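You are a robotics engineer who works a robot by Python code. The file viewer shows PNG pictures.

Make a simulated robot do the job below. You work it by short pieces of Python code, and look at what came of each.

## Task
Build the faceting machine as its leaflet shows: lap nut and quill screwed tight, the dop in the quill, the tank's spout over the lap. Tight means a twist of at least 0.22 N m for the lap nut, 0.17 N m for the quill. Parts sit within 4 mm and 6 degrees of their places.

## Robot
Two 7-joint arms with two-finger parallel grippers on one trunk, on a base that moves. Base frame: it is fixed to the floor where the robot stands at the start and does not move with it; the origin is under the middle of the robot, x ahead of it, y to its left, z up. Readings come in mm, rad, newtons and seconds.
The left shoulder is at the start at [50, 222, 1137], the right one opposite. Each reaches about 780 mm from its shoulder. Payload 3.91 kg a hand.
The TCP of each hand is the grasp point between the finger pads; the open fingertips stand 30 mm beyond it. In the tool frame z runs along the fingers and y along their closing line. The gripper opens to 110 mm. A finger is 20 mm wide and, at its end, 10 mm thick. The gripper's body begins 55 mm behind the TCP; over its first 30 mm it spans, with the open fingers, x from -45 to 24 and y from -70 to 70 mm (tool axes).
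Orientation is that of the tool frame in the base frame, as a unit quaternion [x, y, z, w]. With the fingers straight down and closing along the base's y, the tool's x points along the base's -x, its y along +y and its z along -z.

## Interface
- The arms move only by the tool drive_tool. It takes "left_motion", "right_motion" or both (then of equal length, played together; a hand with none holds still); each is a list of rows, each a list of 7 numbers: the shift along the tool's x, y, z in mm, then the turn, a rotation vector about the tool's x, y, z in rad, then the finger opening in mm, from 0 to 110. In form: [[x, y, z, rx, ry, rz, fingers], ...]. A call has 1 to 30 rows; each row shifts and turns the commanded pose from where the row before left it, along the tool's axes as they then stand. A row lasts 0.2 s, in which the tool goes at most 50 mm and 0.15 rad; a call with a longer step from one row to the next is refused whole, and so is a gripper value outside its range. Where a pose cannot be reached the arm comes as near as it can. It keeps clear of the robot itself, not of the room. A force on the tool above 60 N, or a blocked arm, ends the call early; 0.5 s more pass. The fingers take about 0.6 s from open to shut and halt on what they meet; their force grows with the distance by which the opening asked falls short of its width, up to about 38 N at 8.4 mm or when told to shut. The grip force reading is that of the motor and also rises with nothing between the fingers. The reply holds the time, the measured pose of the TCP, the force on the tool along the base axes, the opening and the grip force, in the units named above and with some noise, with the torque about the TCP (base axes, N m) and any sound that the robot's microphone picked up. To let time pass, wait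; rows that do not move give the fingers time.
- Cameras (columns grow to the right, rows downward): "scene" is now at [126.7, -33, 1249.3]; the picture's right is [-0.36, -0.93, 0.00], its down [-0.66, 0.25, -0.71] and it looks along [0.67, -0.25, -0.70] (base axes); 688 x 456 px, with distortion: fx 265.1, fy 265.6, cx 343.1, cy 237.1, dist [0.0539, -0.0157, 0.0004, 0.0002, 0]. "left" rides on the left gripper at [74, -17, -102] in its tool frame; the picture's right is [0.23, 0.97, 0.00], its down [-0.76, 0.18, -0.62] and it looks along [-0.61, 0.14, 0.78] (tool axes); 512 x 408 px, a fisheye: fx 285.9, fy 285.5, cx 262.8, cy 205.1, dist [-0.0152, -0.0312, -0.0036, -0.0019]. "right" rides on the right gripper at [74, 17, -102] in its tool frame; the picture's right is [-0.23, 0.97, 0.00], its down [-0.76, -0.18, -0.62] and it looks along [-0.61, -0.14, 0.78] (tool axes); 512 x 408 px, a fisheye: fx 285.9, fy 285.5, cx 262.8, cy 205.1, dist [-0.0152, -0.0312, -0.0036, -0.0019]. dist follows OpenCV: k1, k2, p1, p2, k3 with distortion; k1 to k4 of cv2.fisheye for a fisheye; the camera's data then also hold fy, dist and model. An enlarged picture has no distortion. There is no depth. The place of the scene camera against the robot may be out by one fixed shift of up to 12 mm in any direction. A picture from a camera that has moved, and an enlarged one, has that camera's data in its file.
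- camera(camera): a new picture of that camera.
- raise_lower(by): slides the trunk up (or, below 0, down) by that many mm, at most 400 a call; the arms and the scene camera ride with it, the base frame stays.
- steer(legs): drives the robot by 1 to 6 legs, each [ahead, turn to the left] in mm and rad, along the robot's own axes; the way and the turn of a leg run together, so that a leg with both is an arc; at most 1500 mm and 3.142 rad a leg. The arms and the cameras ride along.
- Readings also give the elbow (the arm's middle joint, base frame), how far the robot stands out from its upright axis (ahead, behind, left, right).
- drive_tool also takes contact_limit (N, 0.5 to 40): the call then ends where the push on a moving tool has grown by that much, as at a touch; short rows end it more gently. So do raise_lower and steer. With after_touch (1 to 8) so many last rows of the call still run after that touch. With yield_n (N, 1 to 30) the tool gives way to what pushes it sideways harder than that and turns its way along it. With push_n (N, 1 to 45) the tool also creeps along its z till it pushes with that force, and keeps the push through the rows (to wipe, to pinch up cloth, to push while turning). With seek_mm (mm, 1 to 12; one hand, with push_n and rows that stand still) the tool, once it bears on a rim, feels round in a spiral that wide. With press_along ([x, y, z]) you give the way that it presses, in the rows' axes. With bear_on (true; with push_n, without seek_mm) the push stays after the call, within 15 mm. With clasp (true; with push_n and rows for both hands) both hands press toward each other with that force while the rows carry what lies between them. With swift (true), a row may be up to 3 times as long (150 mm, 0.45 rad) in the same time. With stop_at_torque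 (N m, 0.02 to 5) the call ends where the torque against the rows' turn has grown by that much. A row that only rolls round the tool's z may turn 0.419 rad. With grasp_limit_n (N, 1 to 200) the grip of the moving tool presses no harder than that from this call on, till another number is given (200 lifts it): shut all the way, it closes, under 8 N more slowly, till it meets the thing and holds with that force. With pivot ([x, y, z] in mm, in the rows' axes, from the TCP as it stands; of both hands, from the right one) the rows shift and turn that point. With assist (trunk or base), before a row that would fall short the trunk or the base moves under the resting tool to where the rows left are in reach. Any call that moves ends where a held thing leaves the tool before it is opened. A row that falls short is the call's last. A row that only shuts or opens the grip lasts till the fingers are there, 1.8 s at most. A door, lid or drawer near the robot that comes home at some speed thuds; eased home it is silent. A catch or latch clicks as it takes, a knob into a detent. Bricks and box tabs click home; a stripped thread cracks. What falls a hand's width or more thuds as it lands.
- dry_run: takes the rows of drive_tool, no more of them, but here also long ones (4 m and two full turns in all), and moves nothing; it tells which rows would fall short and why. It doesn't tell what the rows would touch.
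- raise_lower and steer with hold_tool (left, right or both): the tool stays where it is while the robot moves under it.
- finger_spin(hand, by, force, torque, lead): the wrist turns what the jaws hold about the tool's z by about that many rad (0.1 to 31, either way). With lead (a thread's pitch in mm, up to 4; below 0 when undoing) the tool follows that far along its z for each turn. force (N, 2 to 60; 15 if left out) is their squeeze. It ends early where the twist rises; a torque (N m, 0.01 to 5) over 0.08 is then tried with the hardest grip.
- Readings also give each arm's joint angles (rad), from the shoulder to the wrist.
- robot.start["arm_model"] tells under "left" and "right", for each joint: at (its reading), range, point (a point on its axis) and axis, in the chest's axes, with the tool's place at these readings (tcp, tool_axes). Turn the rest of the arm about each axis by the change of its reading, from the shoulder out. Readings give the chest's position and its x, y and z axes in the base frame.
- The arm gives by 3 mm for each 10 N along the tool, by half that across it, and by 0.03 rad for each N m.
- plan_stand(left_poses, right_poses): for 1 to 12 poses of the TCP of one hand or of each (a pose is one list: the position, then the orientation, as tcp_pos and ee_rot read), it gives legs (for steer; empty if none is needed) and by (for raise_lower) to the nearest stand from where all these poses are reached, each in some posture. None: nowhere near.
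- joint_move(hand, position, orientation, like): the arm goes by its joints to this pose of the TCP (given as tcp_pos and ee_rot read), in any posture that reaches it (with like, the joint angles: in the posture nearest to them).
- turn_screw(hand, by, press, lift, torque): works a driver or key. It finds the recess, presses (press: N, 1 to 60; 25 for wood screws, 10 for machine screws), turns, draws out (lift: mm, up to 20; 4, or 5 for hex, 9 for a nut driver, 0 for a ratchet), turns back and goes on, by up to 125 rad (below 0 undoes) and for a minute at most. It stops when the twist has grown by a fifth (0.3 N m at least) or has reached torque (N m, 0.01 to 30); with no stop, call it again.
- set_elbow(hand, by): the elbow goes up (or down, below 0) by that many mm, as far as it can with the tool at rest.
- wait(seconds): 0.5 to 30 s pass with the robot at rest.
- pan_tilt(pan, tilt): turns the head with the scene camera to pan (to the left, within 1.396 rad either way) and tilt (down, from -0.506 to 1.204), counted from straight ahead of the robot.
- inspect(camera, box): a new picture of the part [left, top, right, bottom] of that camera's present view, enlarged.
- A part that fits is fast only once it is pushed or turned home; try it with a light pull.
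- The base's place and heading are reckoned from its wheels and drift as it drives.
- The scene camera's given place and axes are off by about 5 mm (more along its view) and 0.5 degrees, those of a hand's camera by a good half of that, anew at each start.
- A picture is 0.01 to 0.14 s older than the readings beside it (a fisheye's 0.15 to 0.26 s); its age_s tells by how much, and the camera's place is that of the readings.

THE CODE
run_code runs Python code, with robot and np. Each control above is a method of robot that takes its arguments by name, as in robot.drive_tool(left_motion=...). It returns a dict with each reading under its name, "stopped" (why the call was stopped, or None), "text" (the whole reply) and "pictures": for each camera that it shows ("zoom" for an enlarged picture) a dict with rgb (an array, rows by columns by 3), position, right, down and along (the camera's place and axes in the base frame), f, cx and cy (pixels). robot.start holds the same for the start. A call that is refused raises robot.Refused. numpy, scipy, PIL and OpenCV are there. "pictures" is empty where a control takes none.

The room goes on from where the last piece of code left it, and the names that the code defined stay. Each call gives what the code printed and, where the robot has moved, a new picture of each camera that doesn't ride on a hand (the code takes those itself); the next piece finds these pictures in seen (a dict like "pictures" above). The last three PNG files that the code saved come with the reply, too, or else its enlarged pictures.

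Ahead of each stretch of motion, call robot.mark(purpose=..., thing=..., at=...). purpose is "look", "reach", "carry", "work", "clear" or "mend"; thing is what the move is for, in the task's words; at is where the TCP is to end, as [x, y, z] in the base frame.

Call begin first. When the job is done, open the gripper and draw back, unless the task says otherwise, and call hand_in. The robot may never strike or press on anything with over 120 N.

Request:
begin()

```text
The code runs in /workdir/runs/start0.
clock: 0.0
left_tcp_pos: [335.7, 60.1, 1093.2]
left_ee_rot: [0.0, 1.0, 0.0, 0.0]
left_wrist_force: [0.1, -0.9, 0.3]
left_moment: [0.02, 0.0, -0.01]
left_finger_gap: 109.8
left_finger_force: 0.2
left_joint angles: [1.861, 0.475, -1.372, 1.958, -1.199, 1.77, -1.593]
left_elbow: [310.3, 341.4, 1219.2]
right_tcp_pos: [297.3, -169.5, 1206.7]
right_ee_rot: [0.0, 1.0, 0.0, 0.0]
right_wrist_force: [-0.3, 0.5, 0.3]
right_moment: [-0.02, 0.01, 0.0]
right_finger_gap: 109.9
right_finger_force: 0.1
right_joint angles: [2.136, 0.777, -1.271, 1.948, -0.876, 2.011, -1.745]
right_elbow: [234.8, -419.1, 1263.3]
trunk travel left (down, up): [-379.0, 104.0]
robot x, y, heading: [1.9, -1.7, -0.0]
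stands out: [387.0, 293.0, 401.0, 483.0]
chest position: [-0.4, 0.6, 1137.3]
chest axes: [[1.0, 0.0, 0.0], [0.0, 1.0, 0.0], [0.0, 0.0, 1.0]]
head pan, tilt: [-0.363, 0.777]
at 0 s; pictures: scene
```

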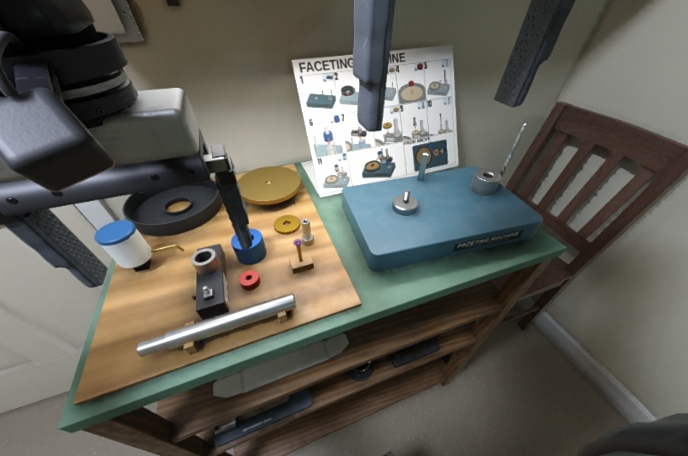

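```python
from PIL import Image
import cv2, json
def save(p,name,scale=1):
    im=Image.fromarray(np.asarray(p['rgb']).astype(np.uint8))
    if scale!=1: im=im.resize((int(im.width*scale),int(im.height*scale)),Image.LANCZOS)
    im.save(name)
print(robot.start.keys())
print(robot.start['arm_model'])
r=robot.inspect(camera='scene',box=[285,40,465,200])
z=r['pictures']['zoom']; print({k:v for k,v in z.items() if k!='rgb'}, z['rgb'].shape)
save(z,'leaf.png')
l=robot.camera(camera='left')['pictures']['left']; save(l,'l.png',2)
rr=robot.camera(camera='right')['pictures']['right']; save(rr,'r.png',2)
print({k:v for k,v in l.items() if k!='rgb'})
```

```text
dict_keys(['stopped', 'text', 'clock', 'left_tcp_pos', 'left_ee_rot', 'left_wrist_force', 'left_moment', 'left_finger_gap', 'left_finger_force', 'left_joint angles', 'left_elbow', 'right_tcp_pos', 'right_ee_rot', 'right_wrist_force', 'right_moment', 'right_finger_gap', 'right_finger_force', 'right_joint angles', 'right_elbow', 'trunk travel left (down, up)', 'robot x, y, heading', 'stands out', 'chest position', 'chest axes', 'head pan, tilt', 'pictures', 'arm_model'])
{'left': {'at': [1.86104, 0.47386, -1.37131, 1.95791, -1.19904, 1.76994, -1.59261], 'range': [[-1.15192, 2.96706], [-0.40143, 2.56563], [-2.56563, 2.56563], [0.03491, 2.51327], [-2.86234, 2.86234], [-2.00713, 2.00713], [-3.00197, 3.00197]], 'point': [[50.0, 157.8, 0.0], [50.0, 222.2, 0.0], [126.1, 263.0, 22.7], [311.2, 340.6, 82.2], [331.8, 252.2, 107.5], [336.2, 60.3, 146.4], [336.2, 60.2, 91.4]], 'axis': [[0.0, -1.0, 0.0], [-0.2862, 0.0, 0.9582], [-0.8526, -0.4563, -0.2547], [0.3672, -0.1763, -0.9133], [-0.0225, 0.9799, -0.1982], [0.9997, 0.0229, -0.0001], [0.0001, 0.0005, 1.0]], 'slides': [False, False, False, False, False, False, False], 'tcp': [336.2, 60.2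, -43.6], 'tool_axes': [[-1.0, -0.001, 0.0001], [-0.001, 1.0, -0.0005], [-0.0001, -0.0005, -1.0]]}, 'right': {'at': [2.13611, 0.7772, -1.2699, 1.94779, -0.87633, 2.00992, -1.74446], 'range': [[-1.15192, 2.96706], [-0.40143, 2.56563], [-2.56563, 2.56563], [0.03491, 2.51327], [-2.86234, 2.86234], [-2.00713, 2.00713], [-3.00197, 3.00197]], 'point': [[50.0, -157.8, 0.0], [50.0, -222.2, 0.0], [103.7, -284.9, 34.1], [237.3, -417.3, 125.8], [265.9, -343.2, 176.6], [296.6, -168.7, 260.0], [296.6, -168.7, 205.0]], 'axis': [[0.0, -1.0, 0.0], [0.5357, 0.0, -0.8444], [0.6019, -0.7013, 0.3819], [-0.6871, -0.2112, 0.6951], [0.1567, 0.8912, 0.4257], [-0.9849, 0.1732, -0.0002], [0.0003, 0.0005, -1.0]], 'slides': [False, False, False, False, False, False, False], 'tcp': [296.6, -168.6, 70.0], 'tool_axes': [[-1.0, 0.0004, -0.0003], [0.0004, 1.0, 0.0005], [0.0003, 0.0005, -1.0]]}}
{'position': array([ 126.7,  -33. , 1249.3]), 'right': array([-0.3556, -0.9346,  0.    ]), 'down': array([-0.6554,  0.2494, -0.7129]), 'along': array([ 0.6663, -0.2535, -0.7013]), 'f': 770.5, 'cx': 253.0, 'cy': 558.6, 'age_s': 0.047} (452, 688, 3)
{'position': array([ 262.3,   42.7, 1197. ]), 'right': array([-2.272e-01,  9.738e-01,  5.000e-04]), 'down': array([0.7617, 0.1774, 0.6232]), 'along': array([ 0.6069,  0.142 , -0.7821]), 'f': 285.9, 'cx': 262.8, 'cy': 205.1, 'fy': 285.5, 'dist': array([-0.0152, -0.0312, -0.0036, -0.0019]), 'model': 'fisheye', 'age_s': 0.255}
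at 0 s; pictures: leaf.png, l.png, r.png
```

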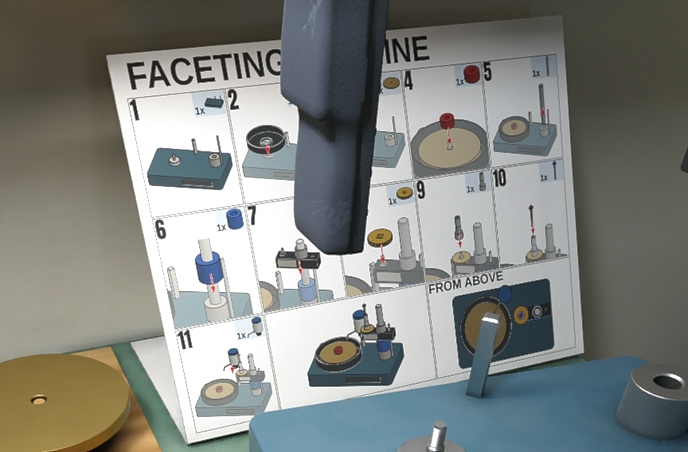

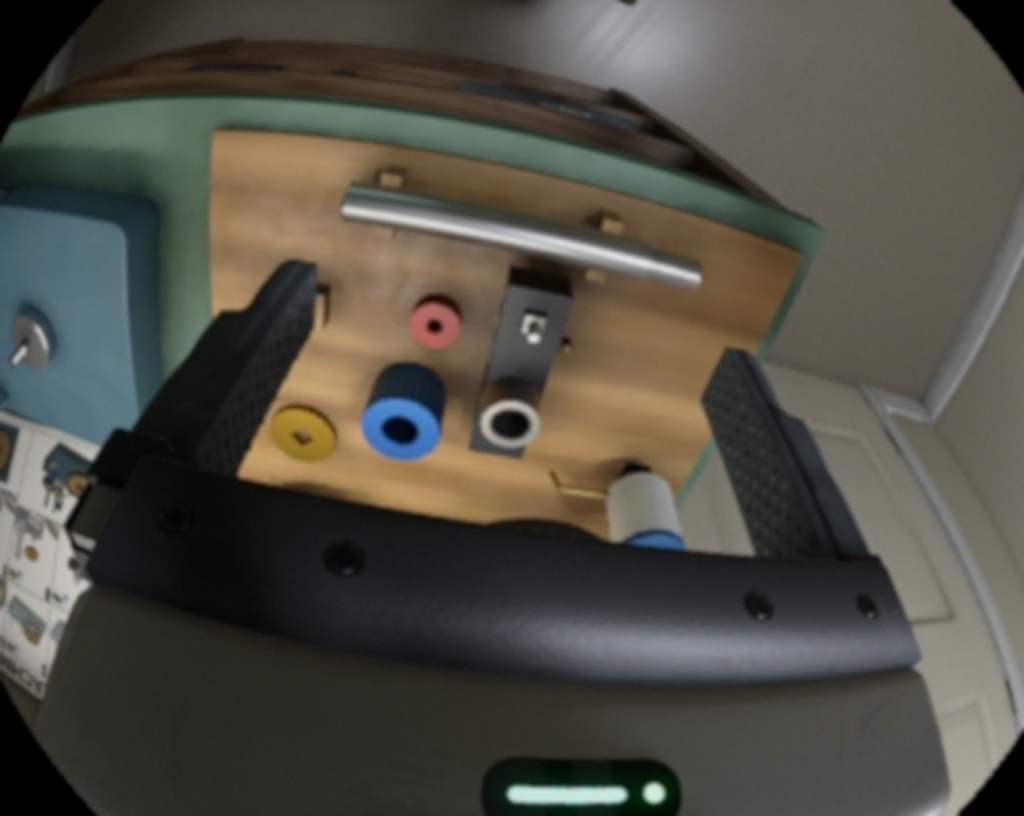

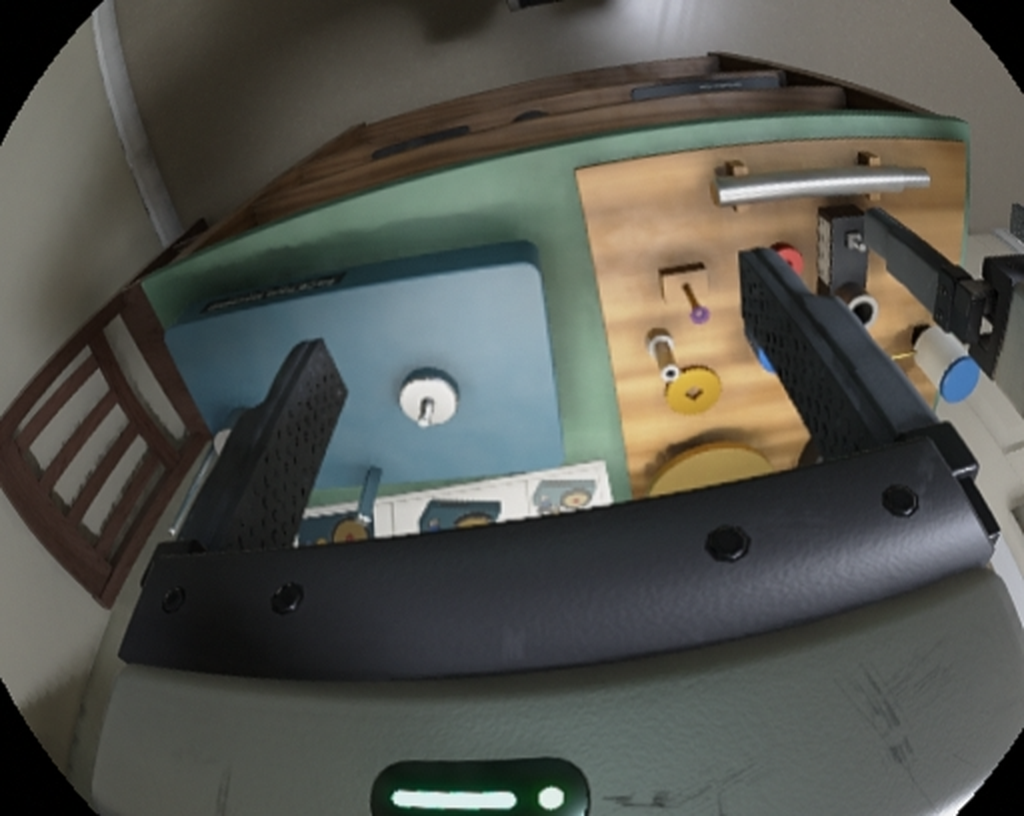

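```python
def zoom(box,name=None,cam='scene',scale=2):
    z=robot.inspect(camera=cam,box=[float(b) for b in box])['pictures']['zoom']
    if name: save(z,name,scale)
    return z
zoom([295,65,375,125],'a.png'); zoom([378,55,462,110],'b.png'); zoom([378,95,462,150],'c.png');
```

```text
at 0 s; pictures: a.png, b.png, c.png
```

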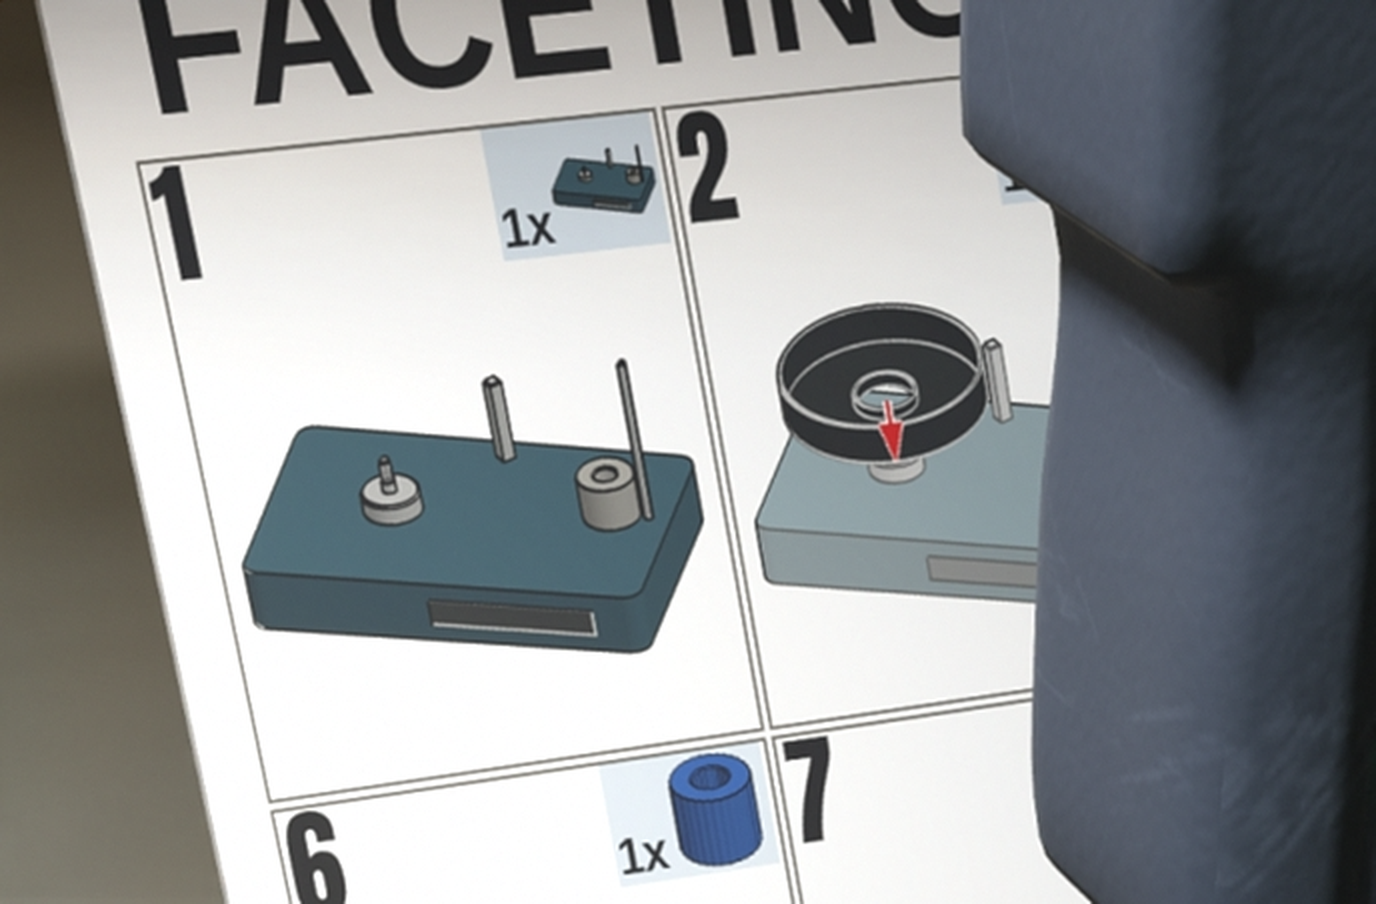

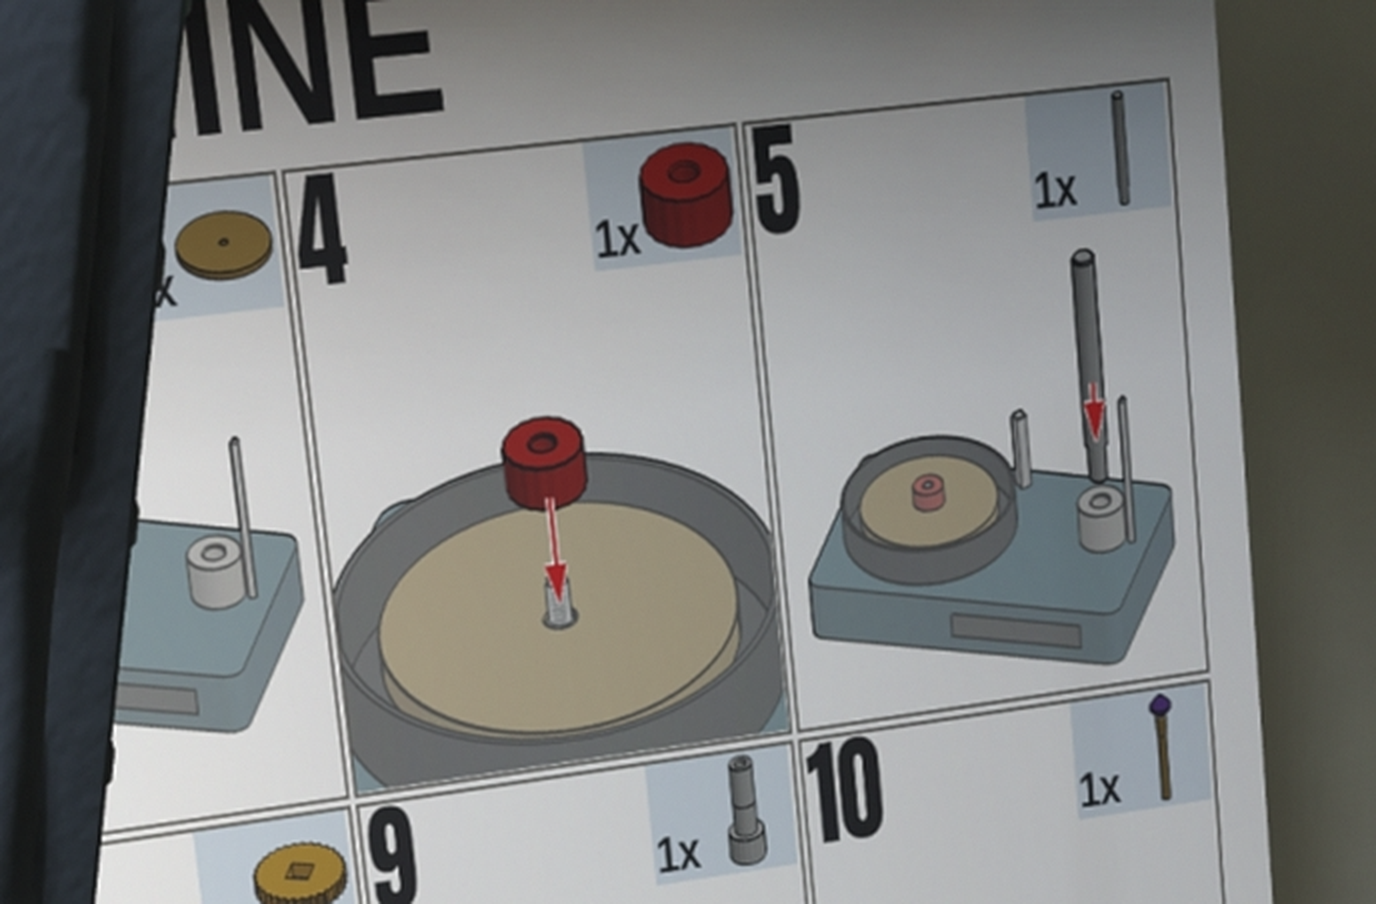

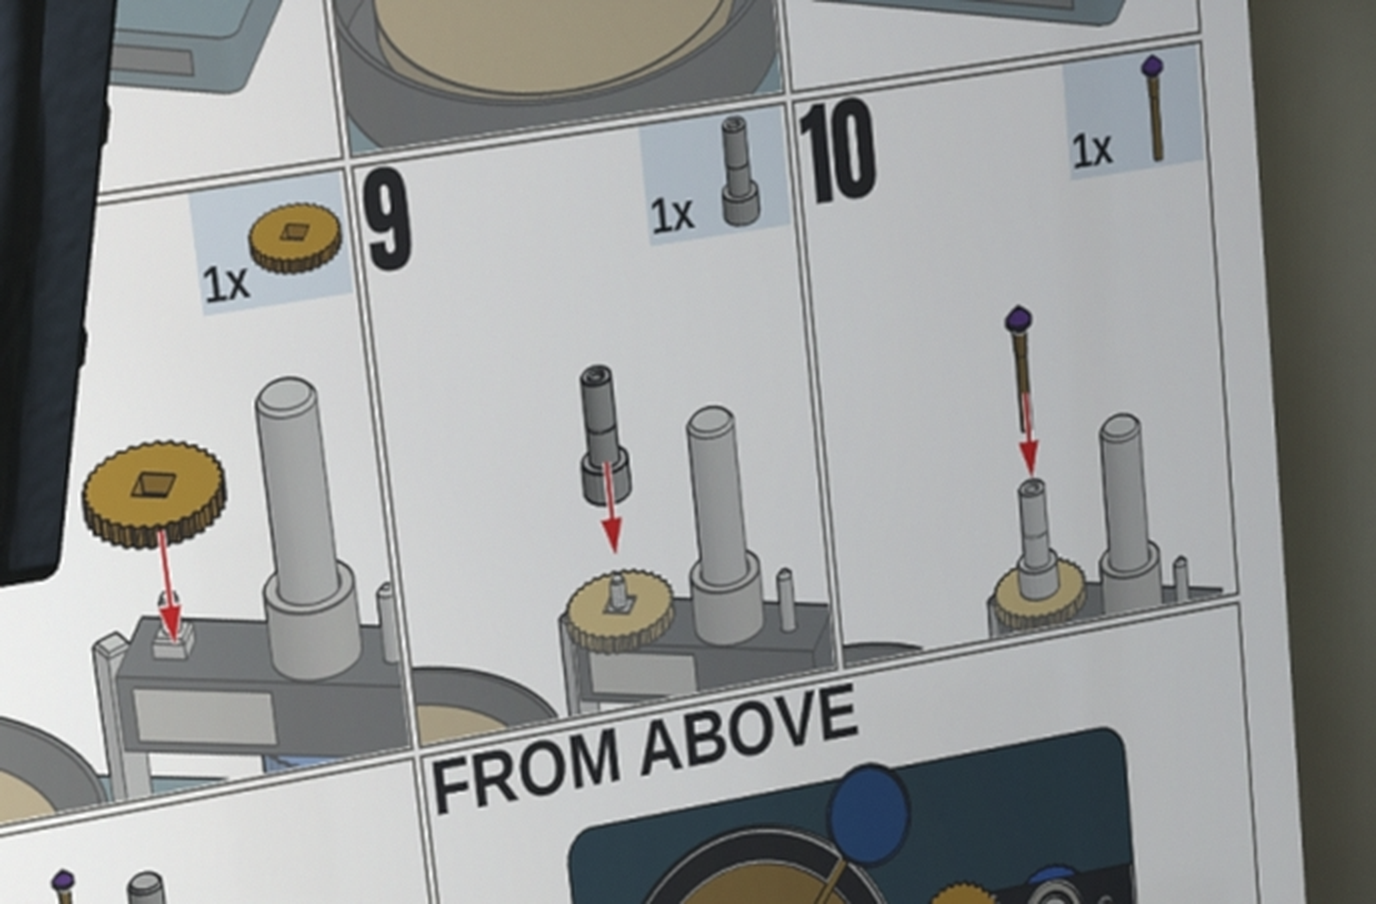

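```python
zoom([300,105,380,160],'a.png'); zoom([310,145,400,200],'b.png'); zoom([390,130,465,180],'c.png');
```

```text
at 0 s; pictures: a.png, b.png, c.png
```

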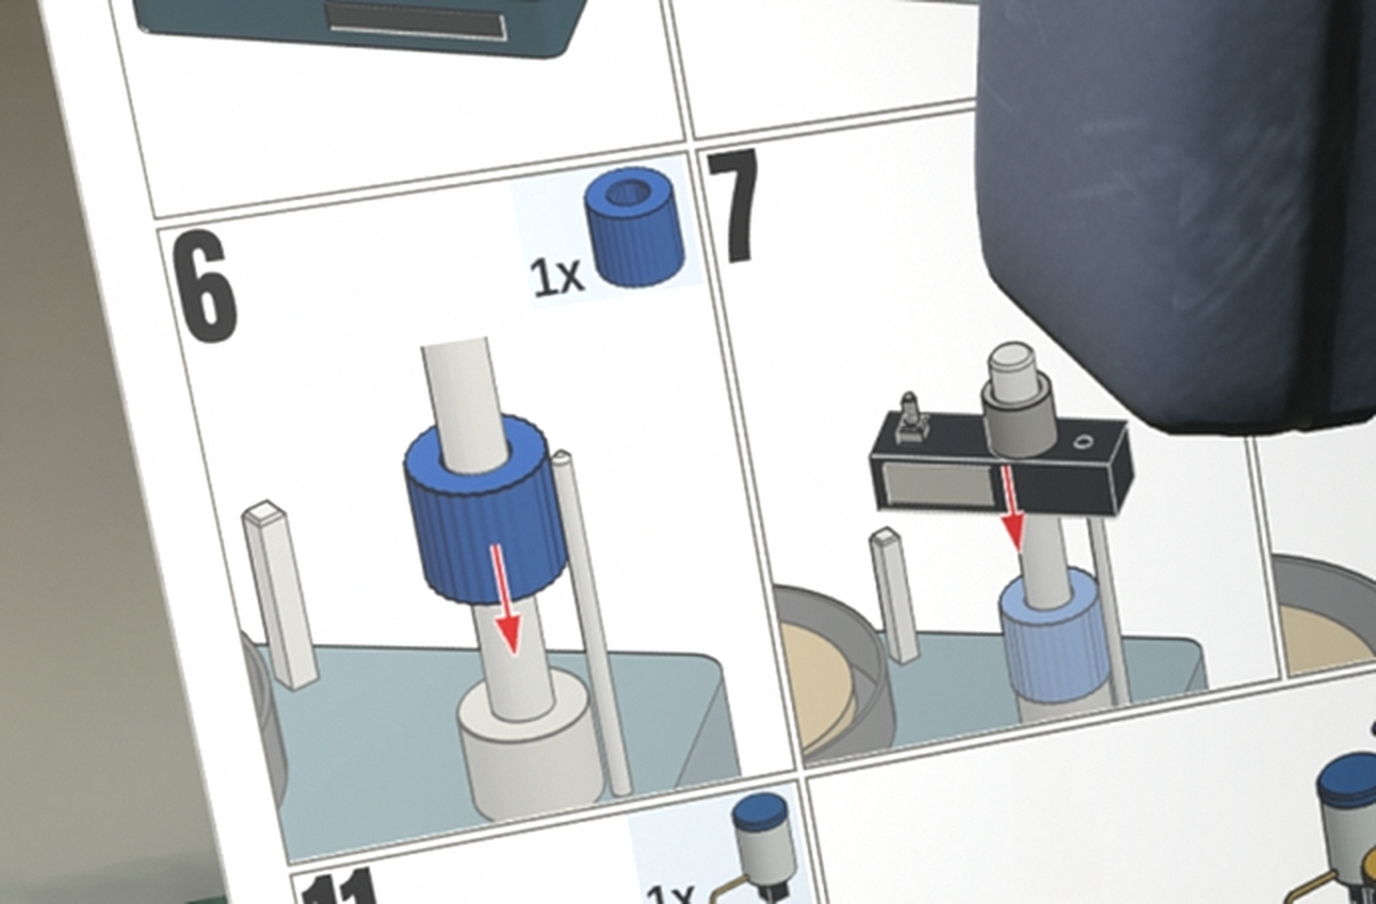

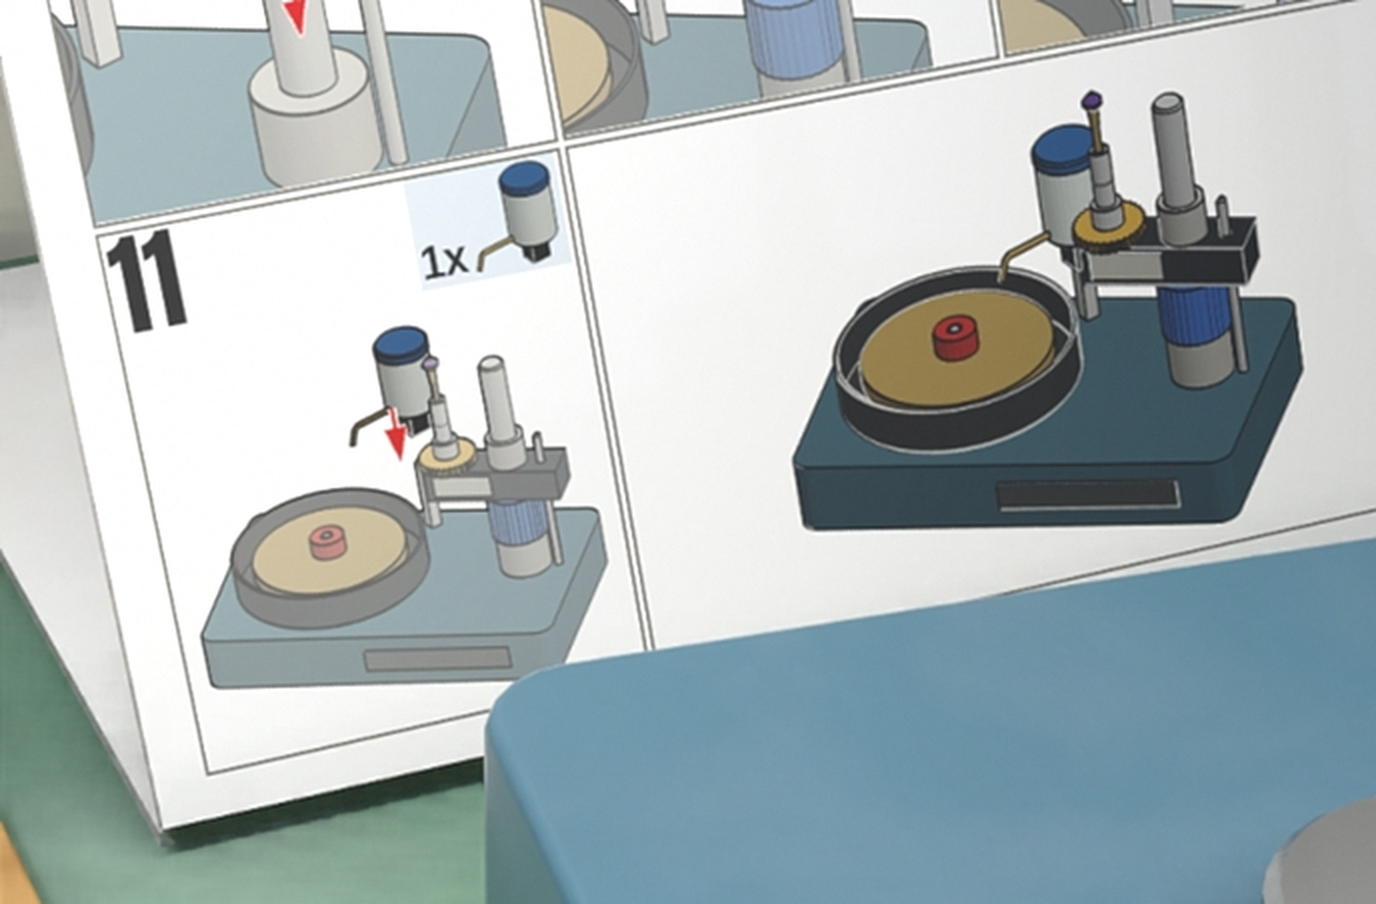

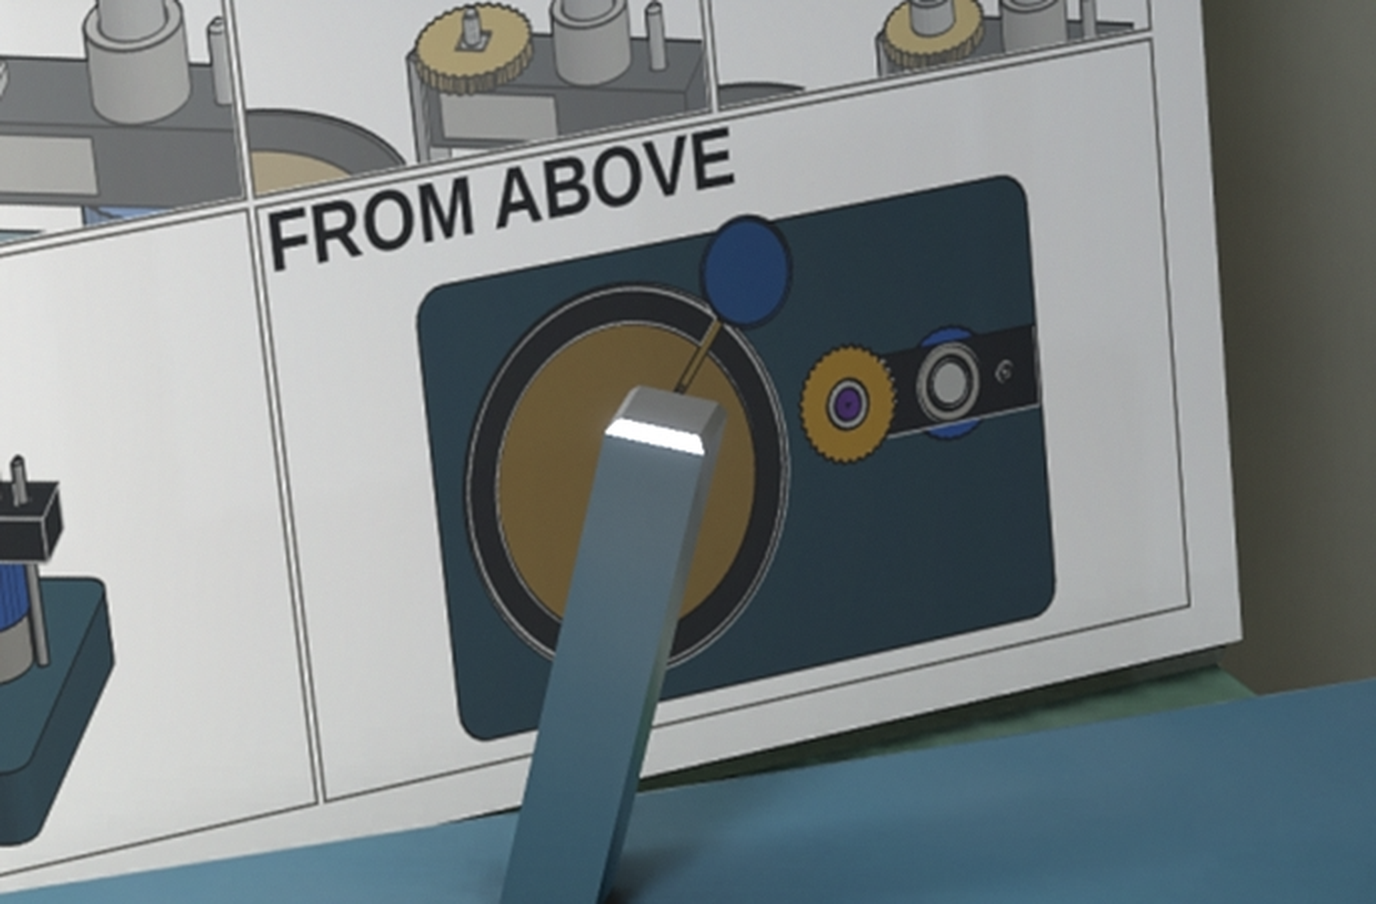

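```python
S0=robot.camera(camera='scene')['pictures']['scene']
print({k:v for k,v in S0.items() if k!='rgb'})
Z0={}
Z0['a']=zoom([85,165,245,285],'a.png'); Z0['b']=zoom([220,160,350,290],'b.png'); Z0['c']=zoom([125,235,315,365],'c.png');
L0=l;R0=rr
```

```text
{'position': array([ 126.7,  -33. , 1249.3]), 'right': array([-0.3556, -0.9346,  0.    ]), 'down': array([-0.6554,  0.2494, -0.7129]), 'along': array([ 0.6663, -0.2535, -0.7013]), 'f': 265.1, 'cx': 343.1, 'cy': 237.1, 'fy': 265.6, 'dist': array([ 0.0539, -0.0157,  0.0004,  0.0002,  0.    ]), 'model': 'radial', 'age_s': 0.047}
at 0 s; pictures: a.png, b.png, c.png
```

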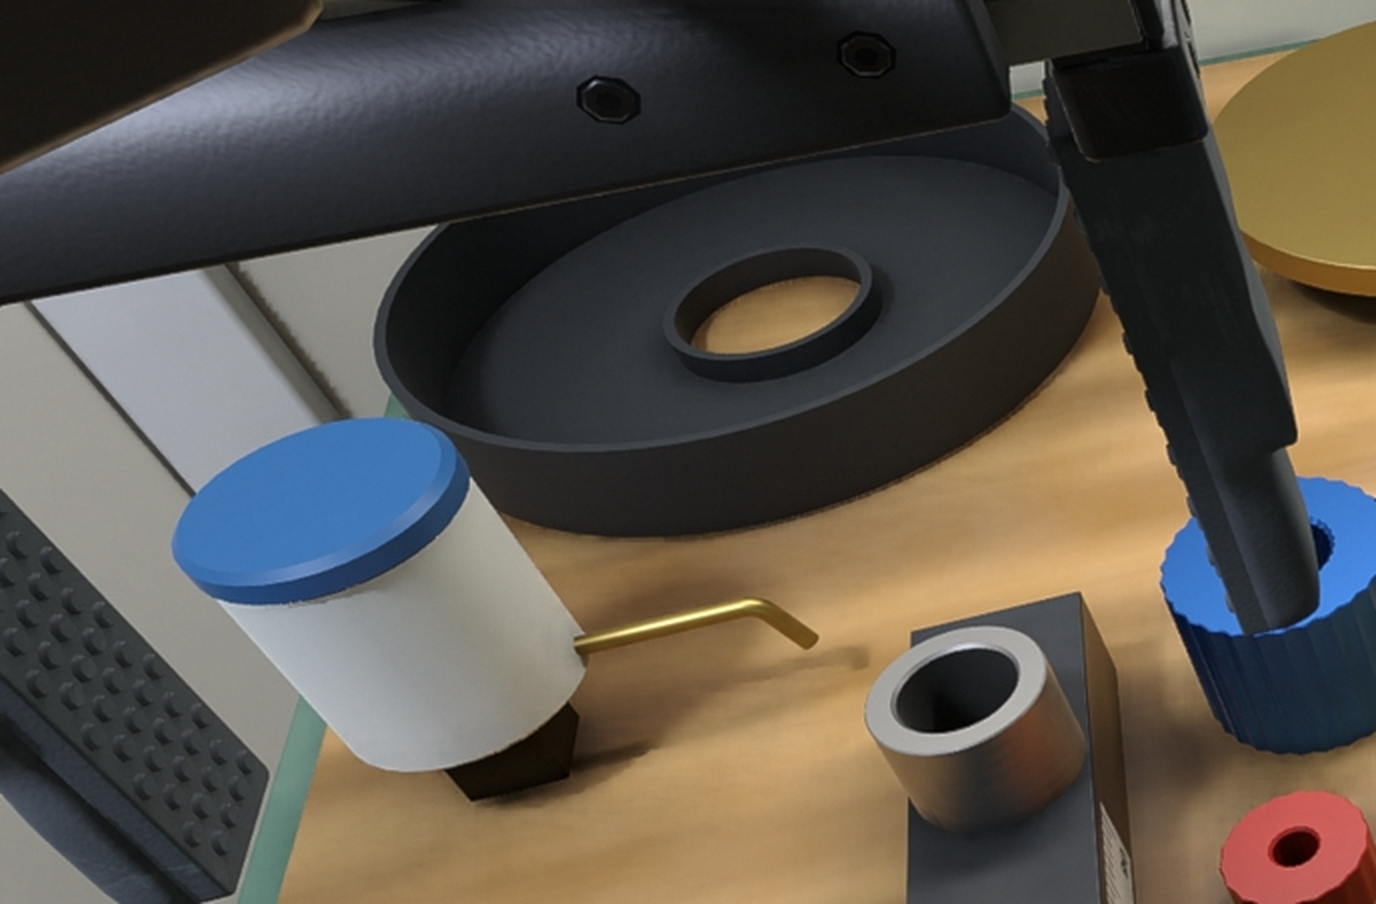

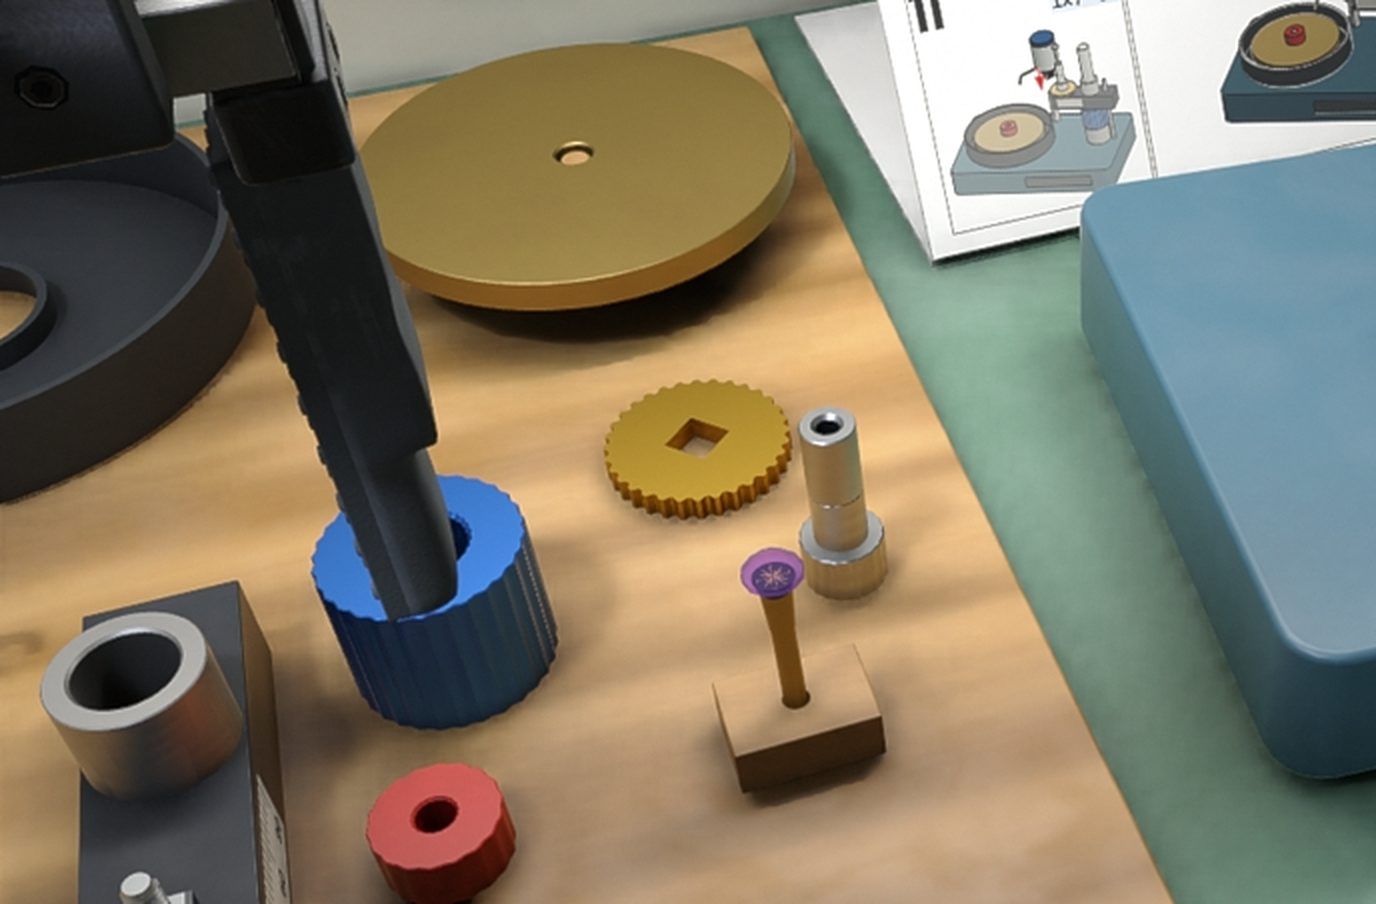

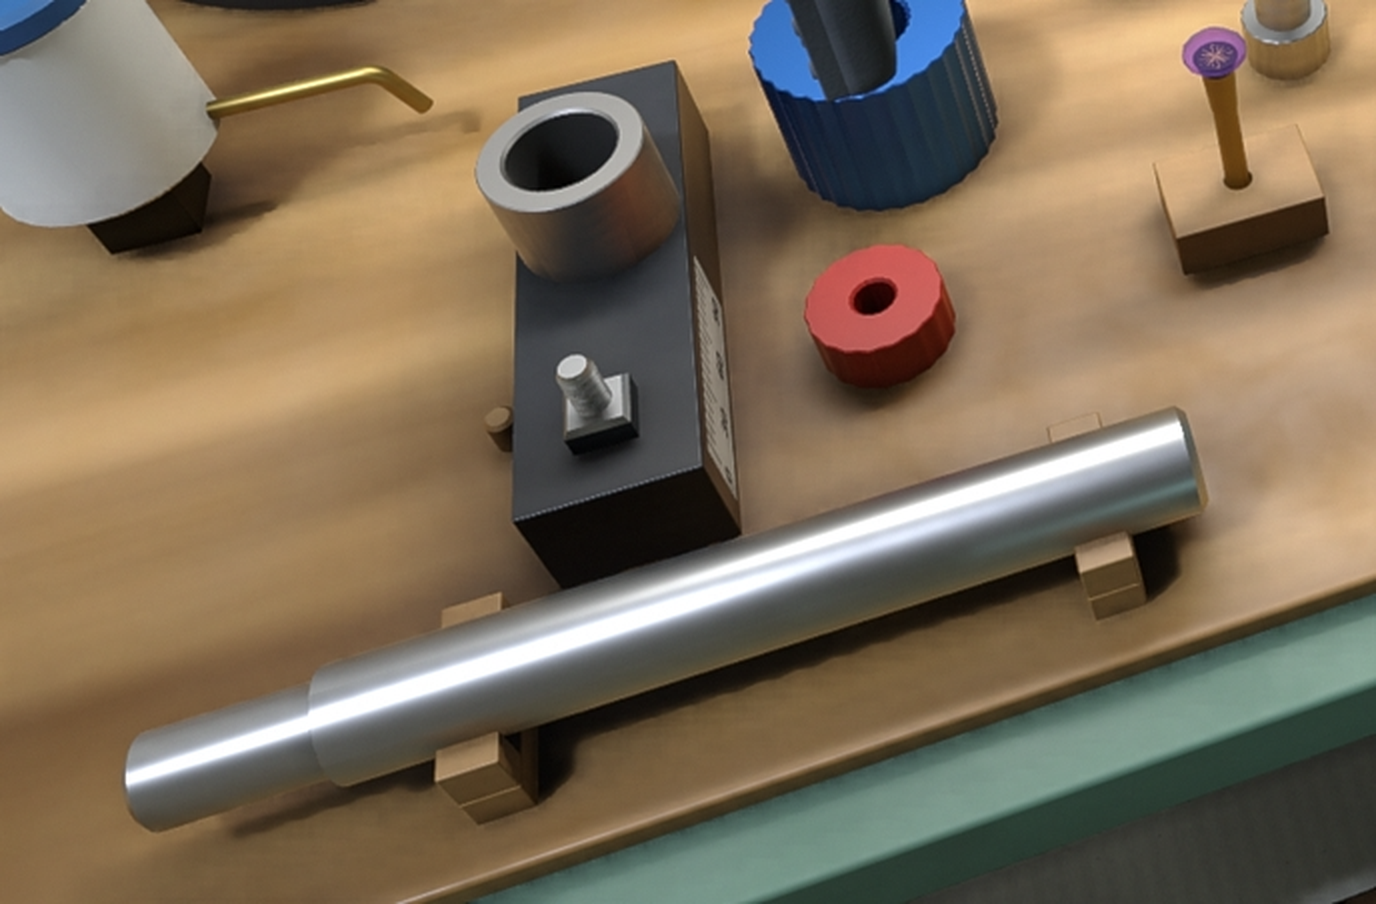

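```python
Z0['d']=zoom([330,115,560,280],'a.png'); Z0['e']=zoom([370,145,460,225],'b.png'); Z0['f']=zoom([450,115,550,205],'c.png');
for k,z in Z0.items(): print(k,z['rgb'].shape,z['f'],z['cx'],z['cy'])
```

```text
a (452, 688, 3) 1010.3 1004.2 271.4
b (452, 688, 3) 927.0 544.9 267.9
c (452, 688, 3) 935.3 767.2 7.4
d (452, 688, 3) 733.7 70.2 333.8
e (452, 688, 3) 1510.3 -61.8 520.3
f (452, 688, 3) 1353.5 -438.8 611.7
at 0 s; pictures: a.png, b.png, c.png
```

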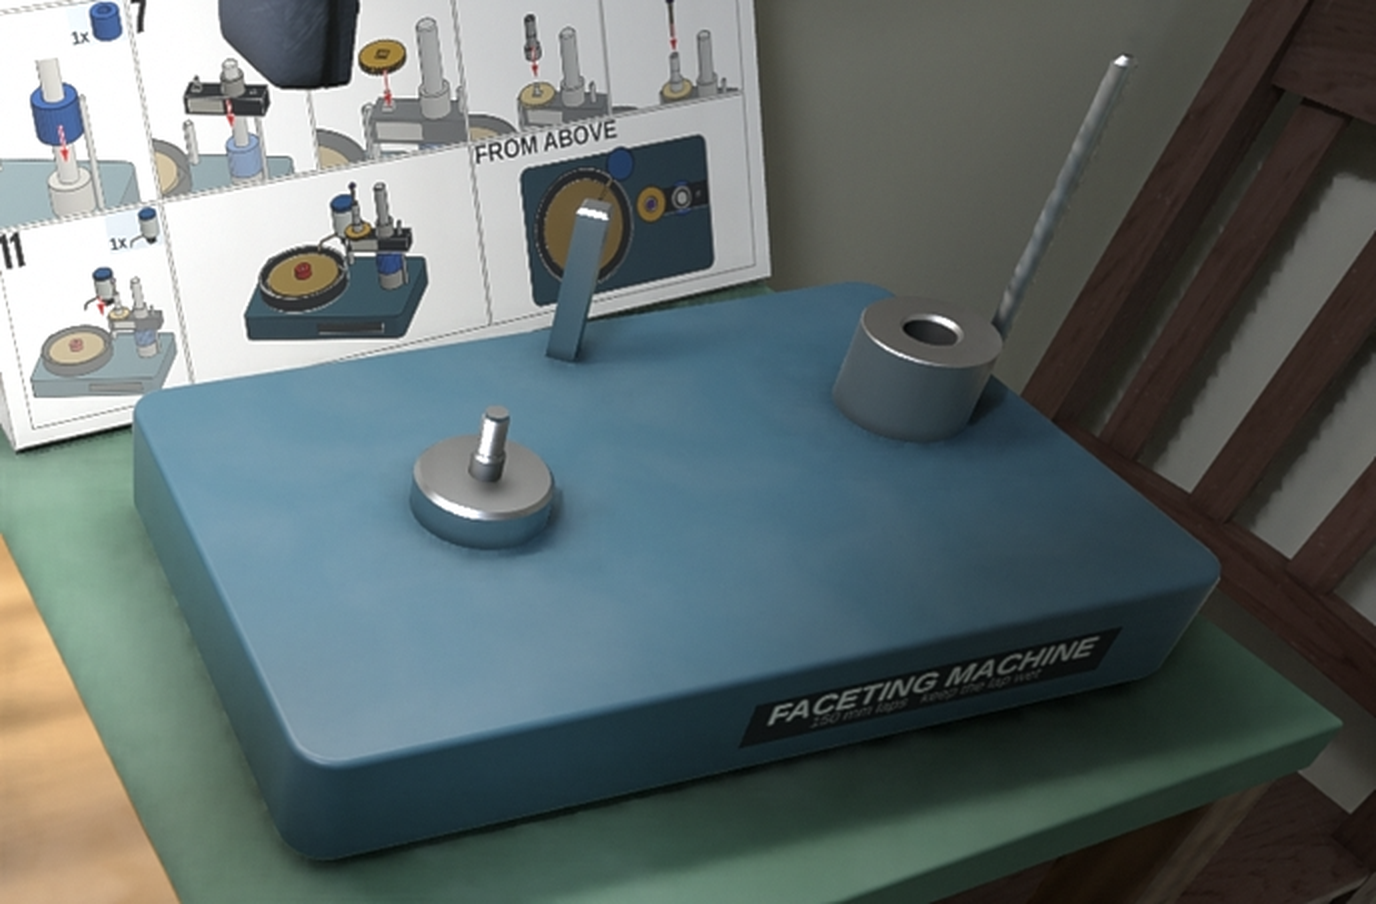

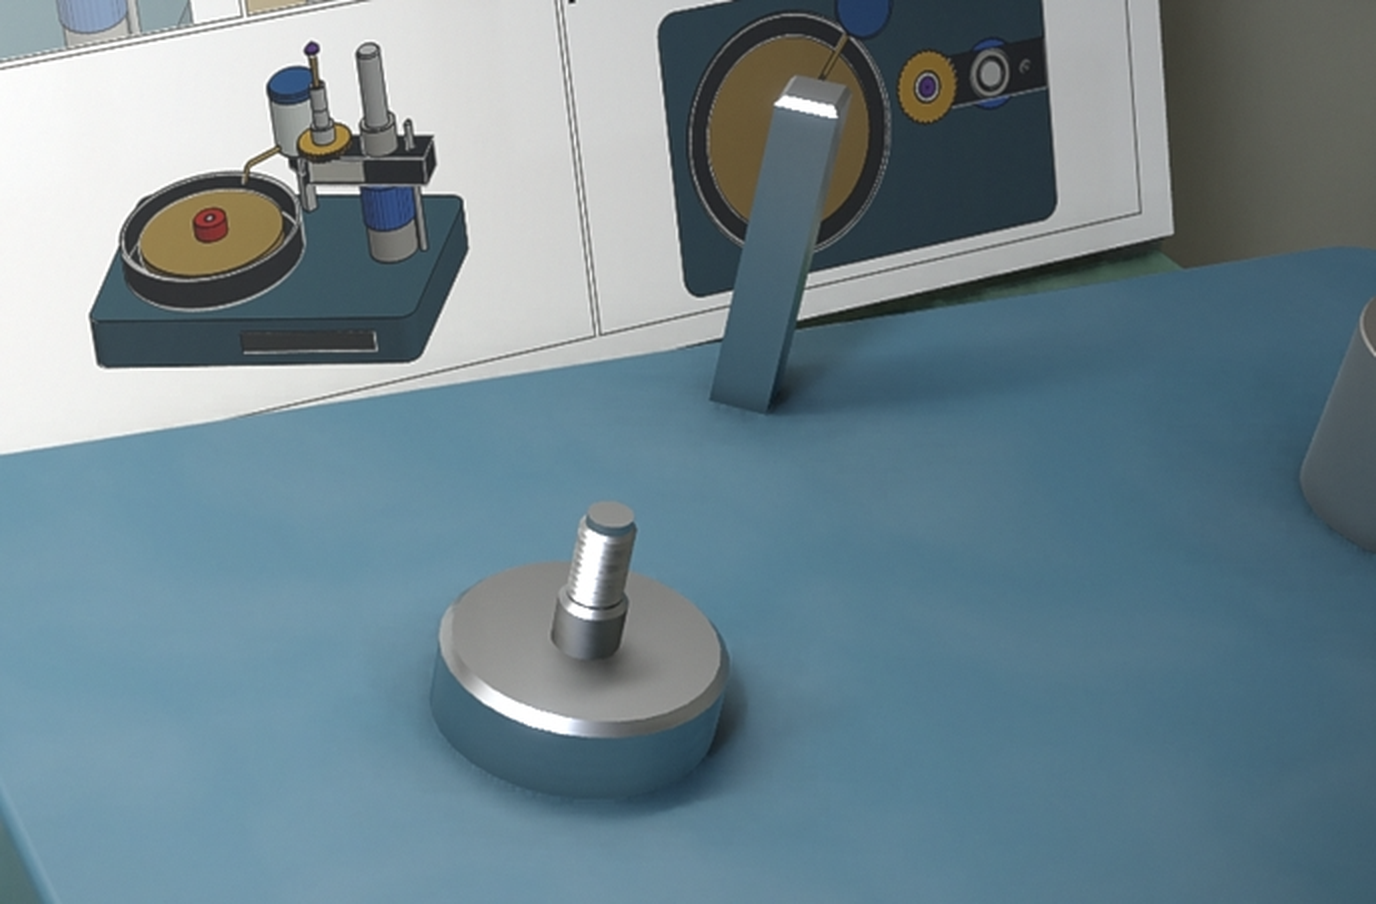

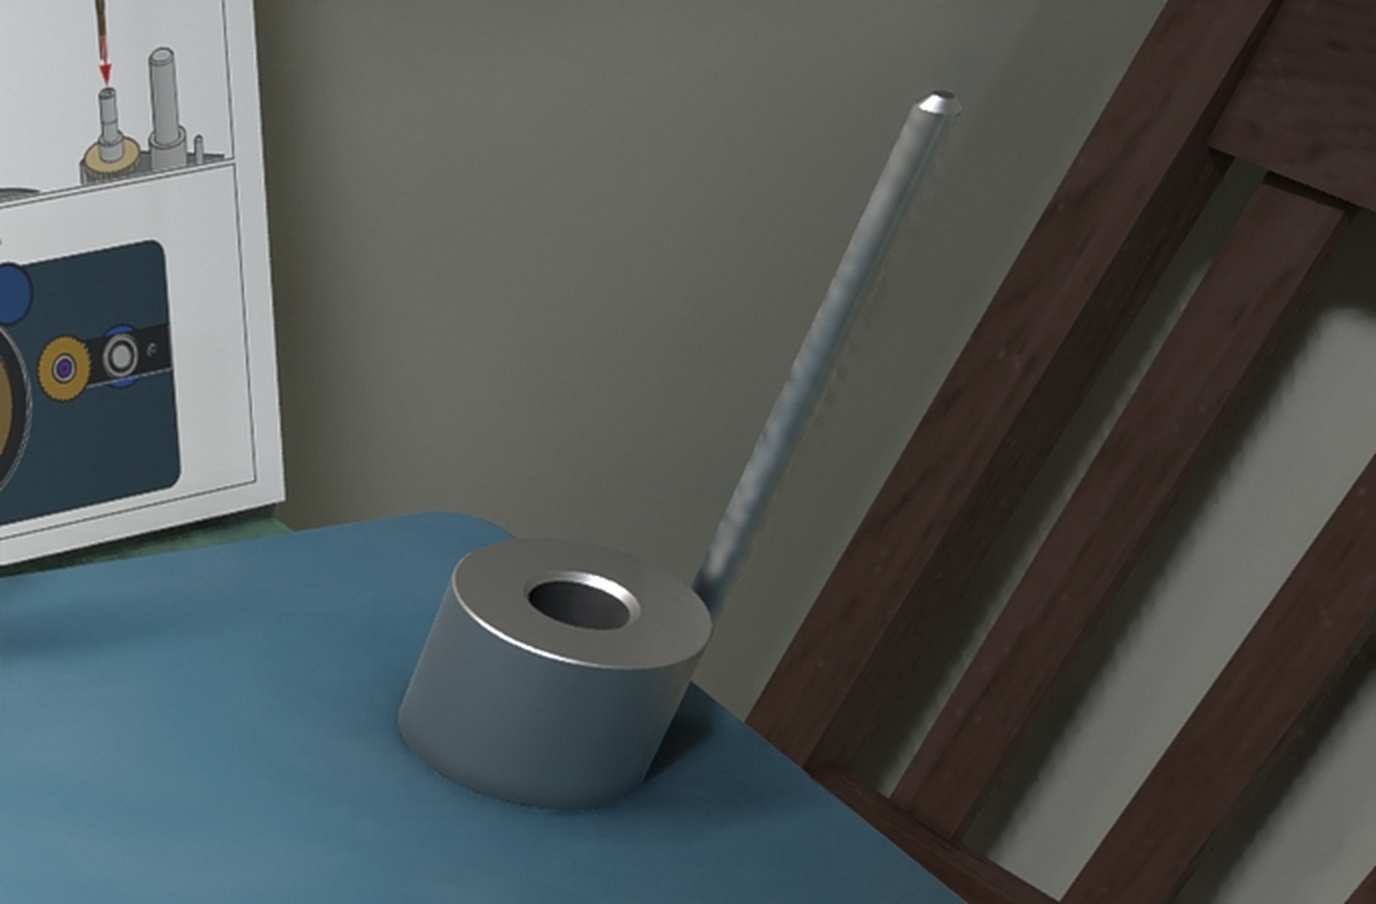

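```python
Z0['r1']=zoom([300,110,410,240],'a.png',cam='right'); Z0['r2']=zoom([160,160,290,270],'b.png',cam='right'); Z0['r3']=zoom([345,60,495,210],'c.png',cam='right');
for k in ['r1','r2','r3']:
    z=Z0[k]; print(k,z['rgb'].shape,{a:b for a,b in z.items() if a!='rgb'})
```

```text
r1 (512, 512, 3) {'position': array([ 223.8, -151.4, 1308.3]), 'right': array([2.286e-01, 9.736e-01, 9.000e-04]), 'down': array([ 0.7617, -0.1794,  0.6226]), 'along': array([ 0.6062, -0.1417, -0.7825]), 'f': 977.5, 'cx': -101.3, 'cy': 378.7, 'age_s': 0.188}
r2 (512, 512, 3) {'position': array([ 223.8, -151.4, 1308.3]), 'right': array([2.286e-01, 9.736e-01, 9.000e-04]), 'down': array([ 0.7617, -0.1794,  0.6226]), 'along': array([ 0.6062, -0.1417, -0.7825]), 'f': 1062.2, 'cx': 408.5, 'cy': 215.2, 'age_s': 0.188}
r3 (512, 512, 3) {'position': array([ 223.8, -151.4, 1308.3]), 'right': array([2.286e-01, 9.736e-01, 9.000e-04]), 'down': array([ 0.7617, -0.1794,  0.6226]), 'along': array([ 0.6062, -0.1417, -0.7825]), 'f': 481.4, 'cx': -142.7, 'cy': 455.0, 'age_s': 0.188}
at 0 s; pictures: a.png, b.png, c.png
```

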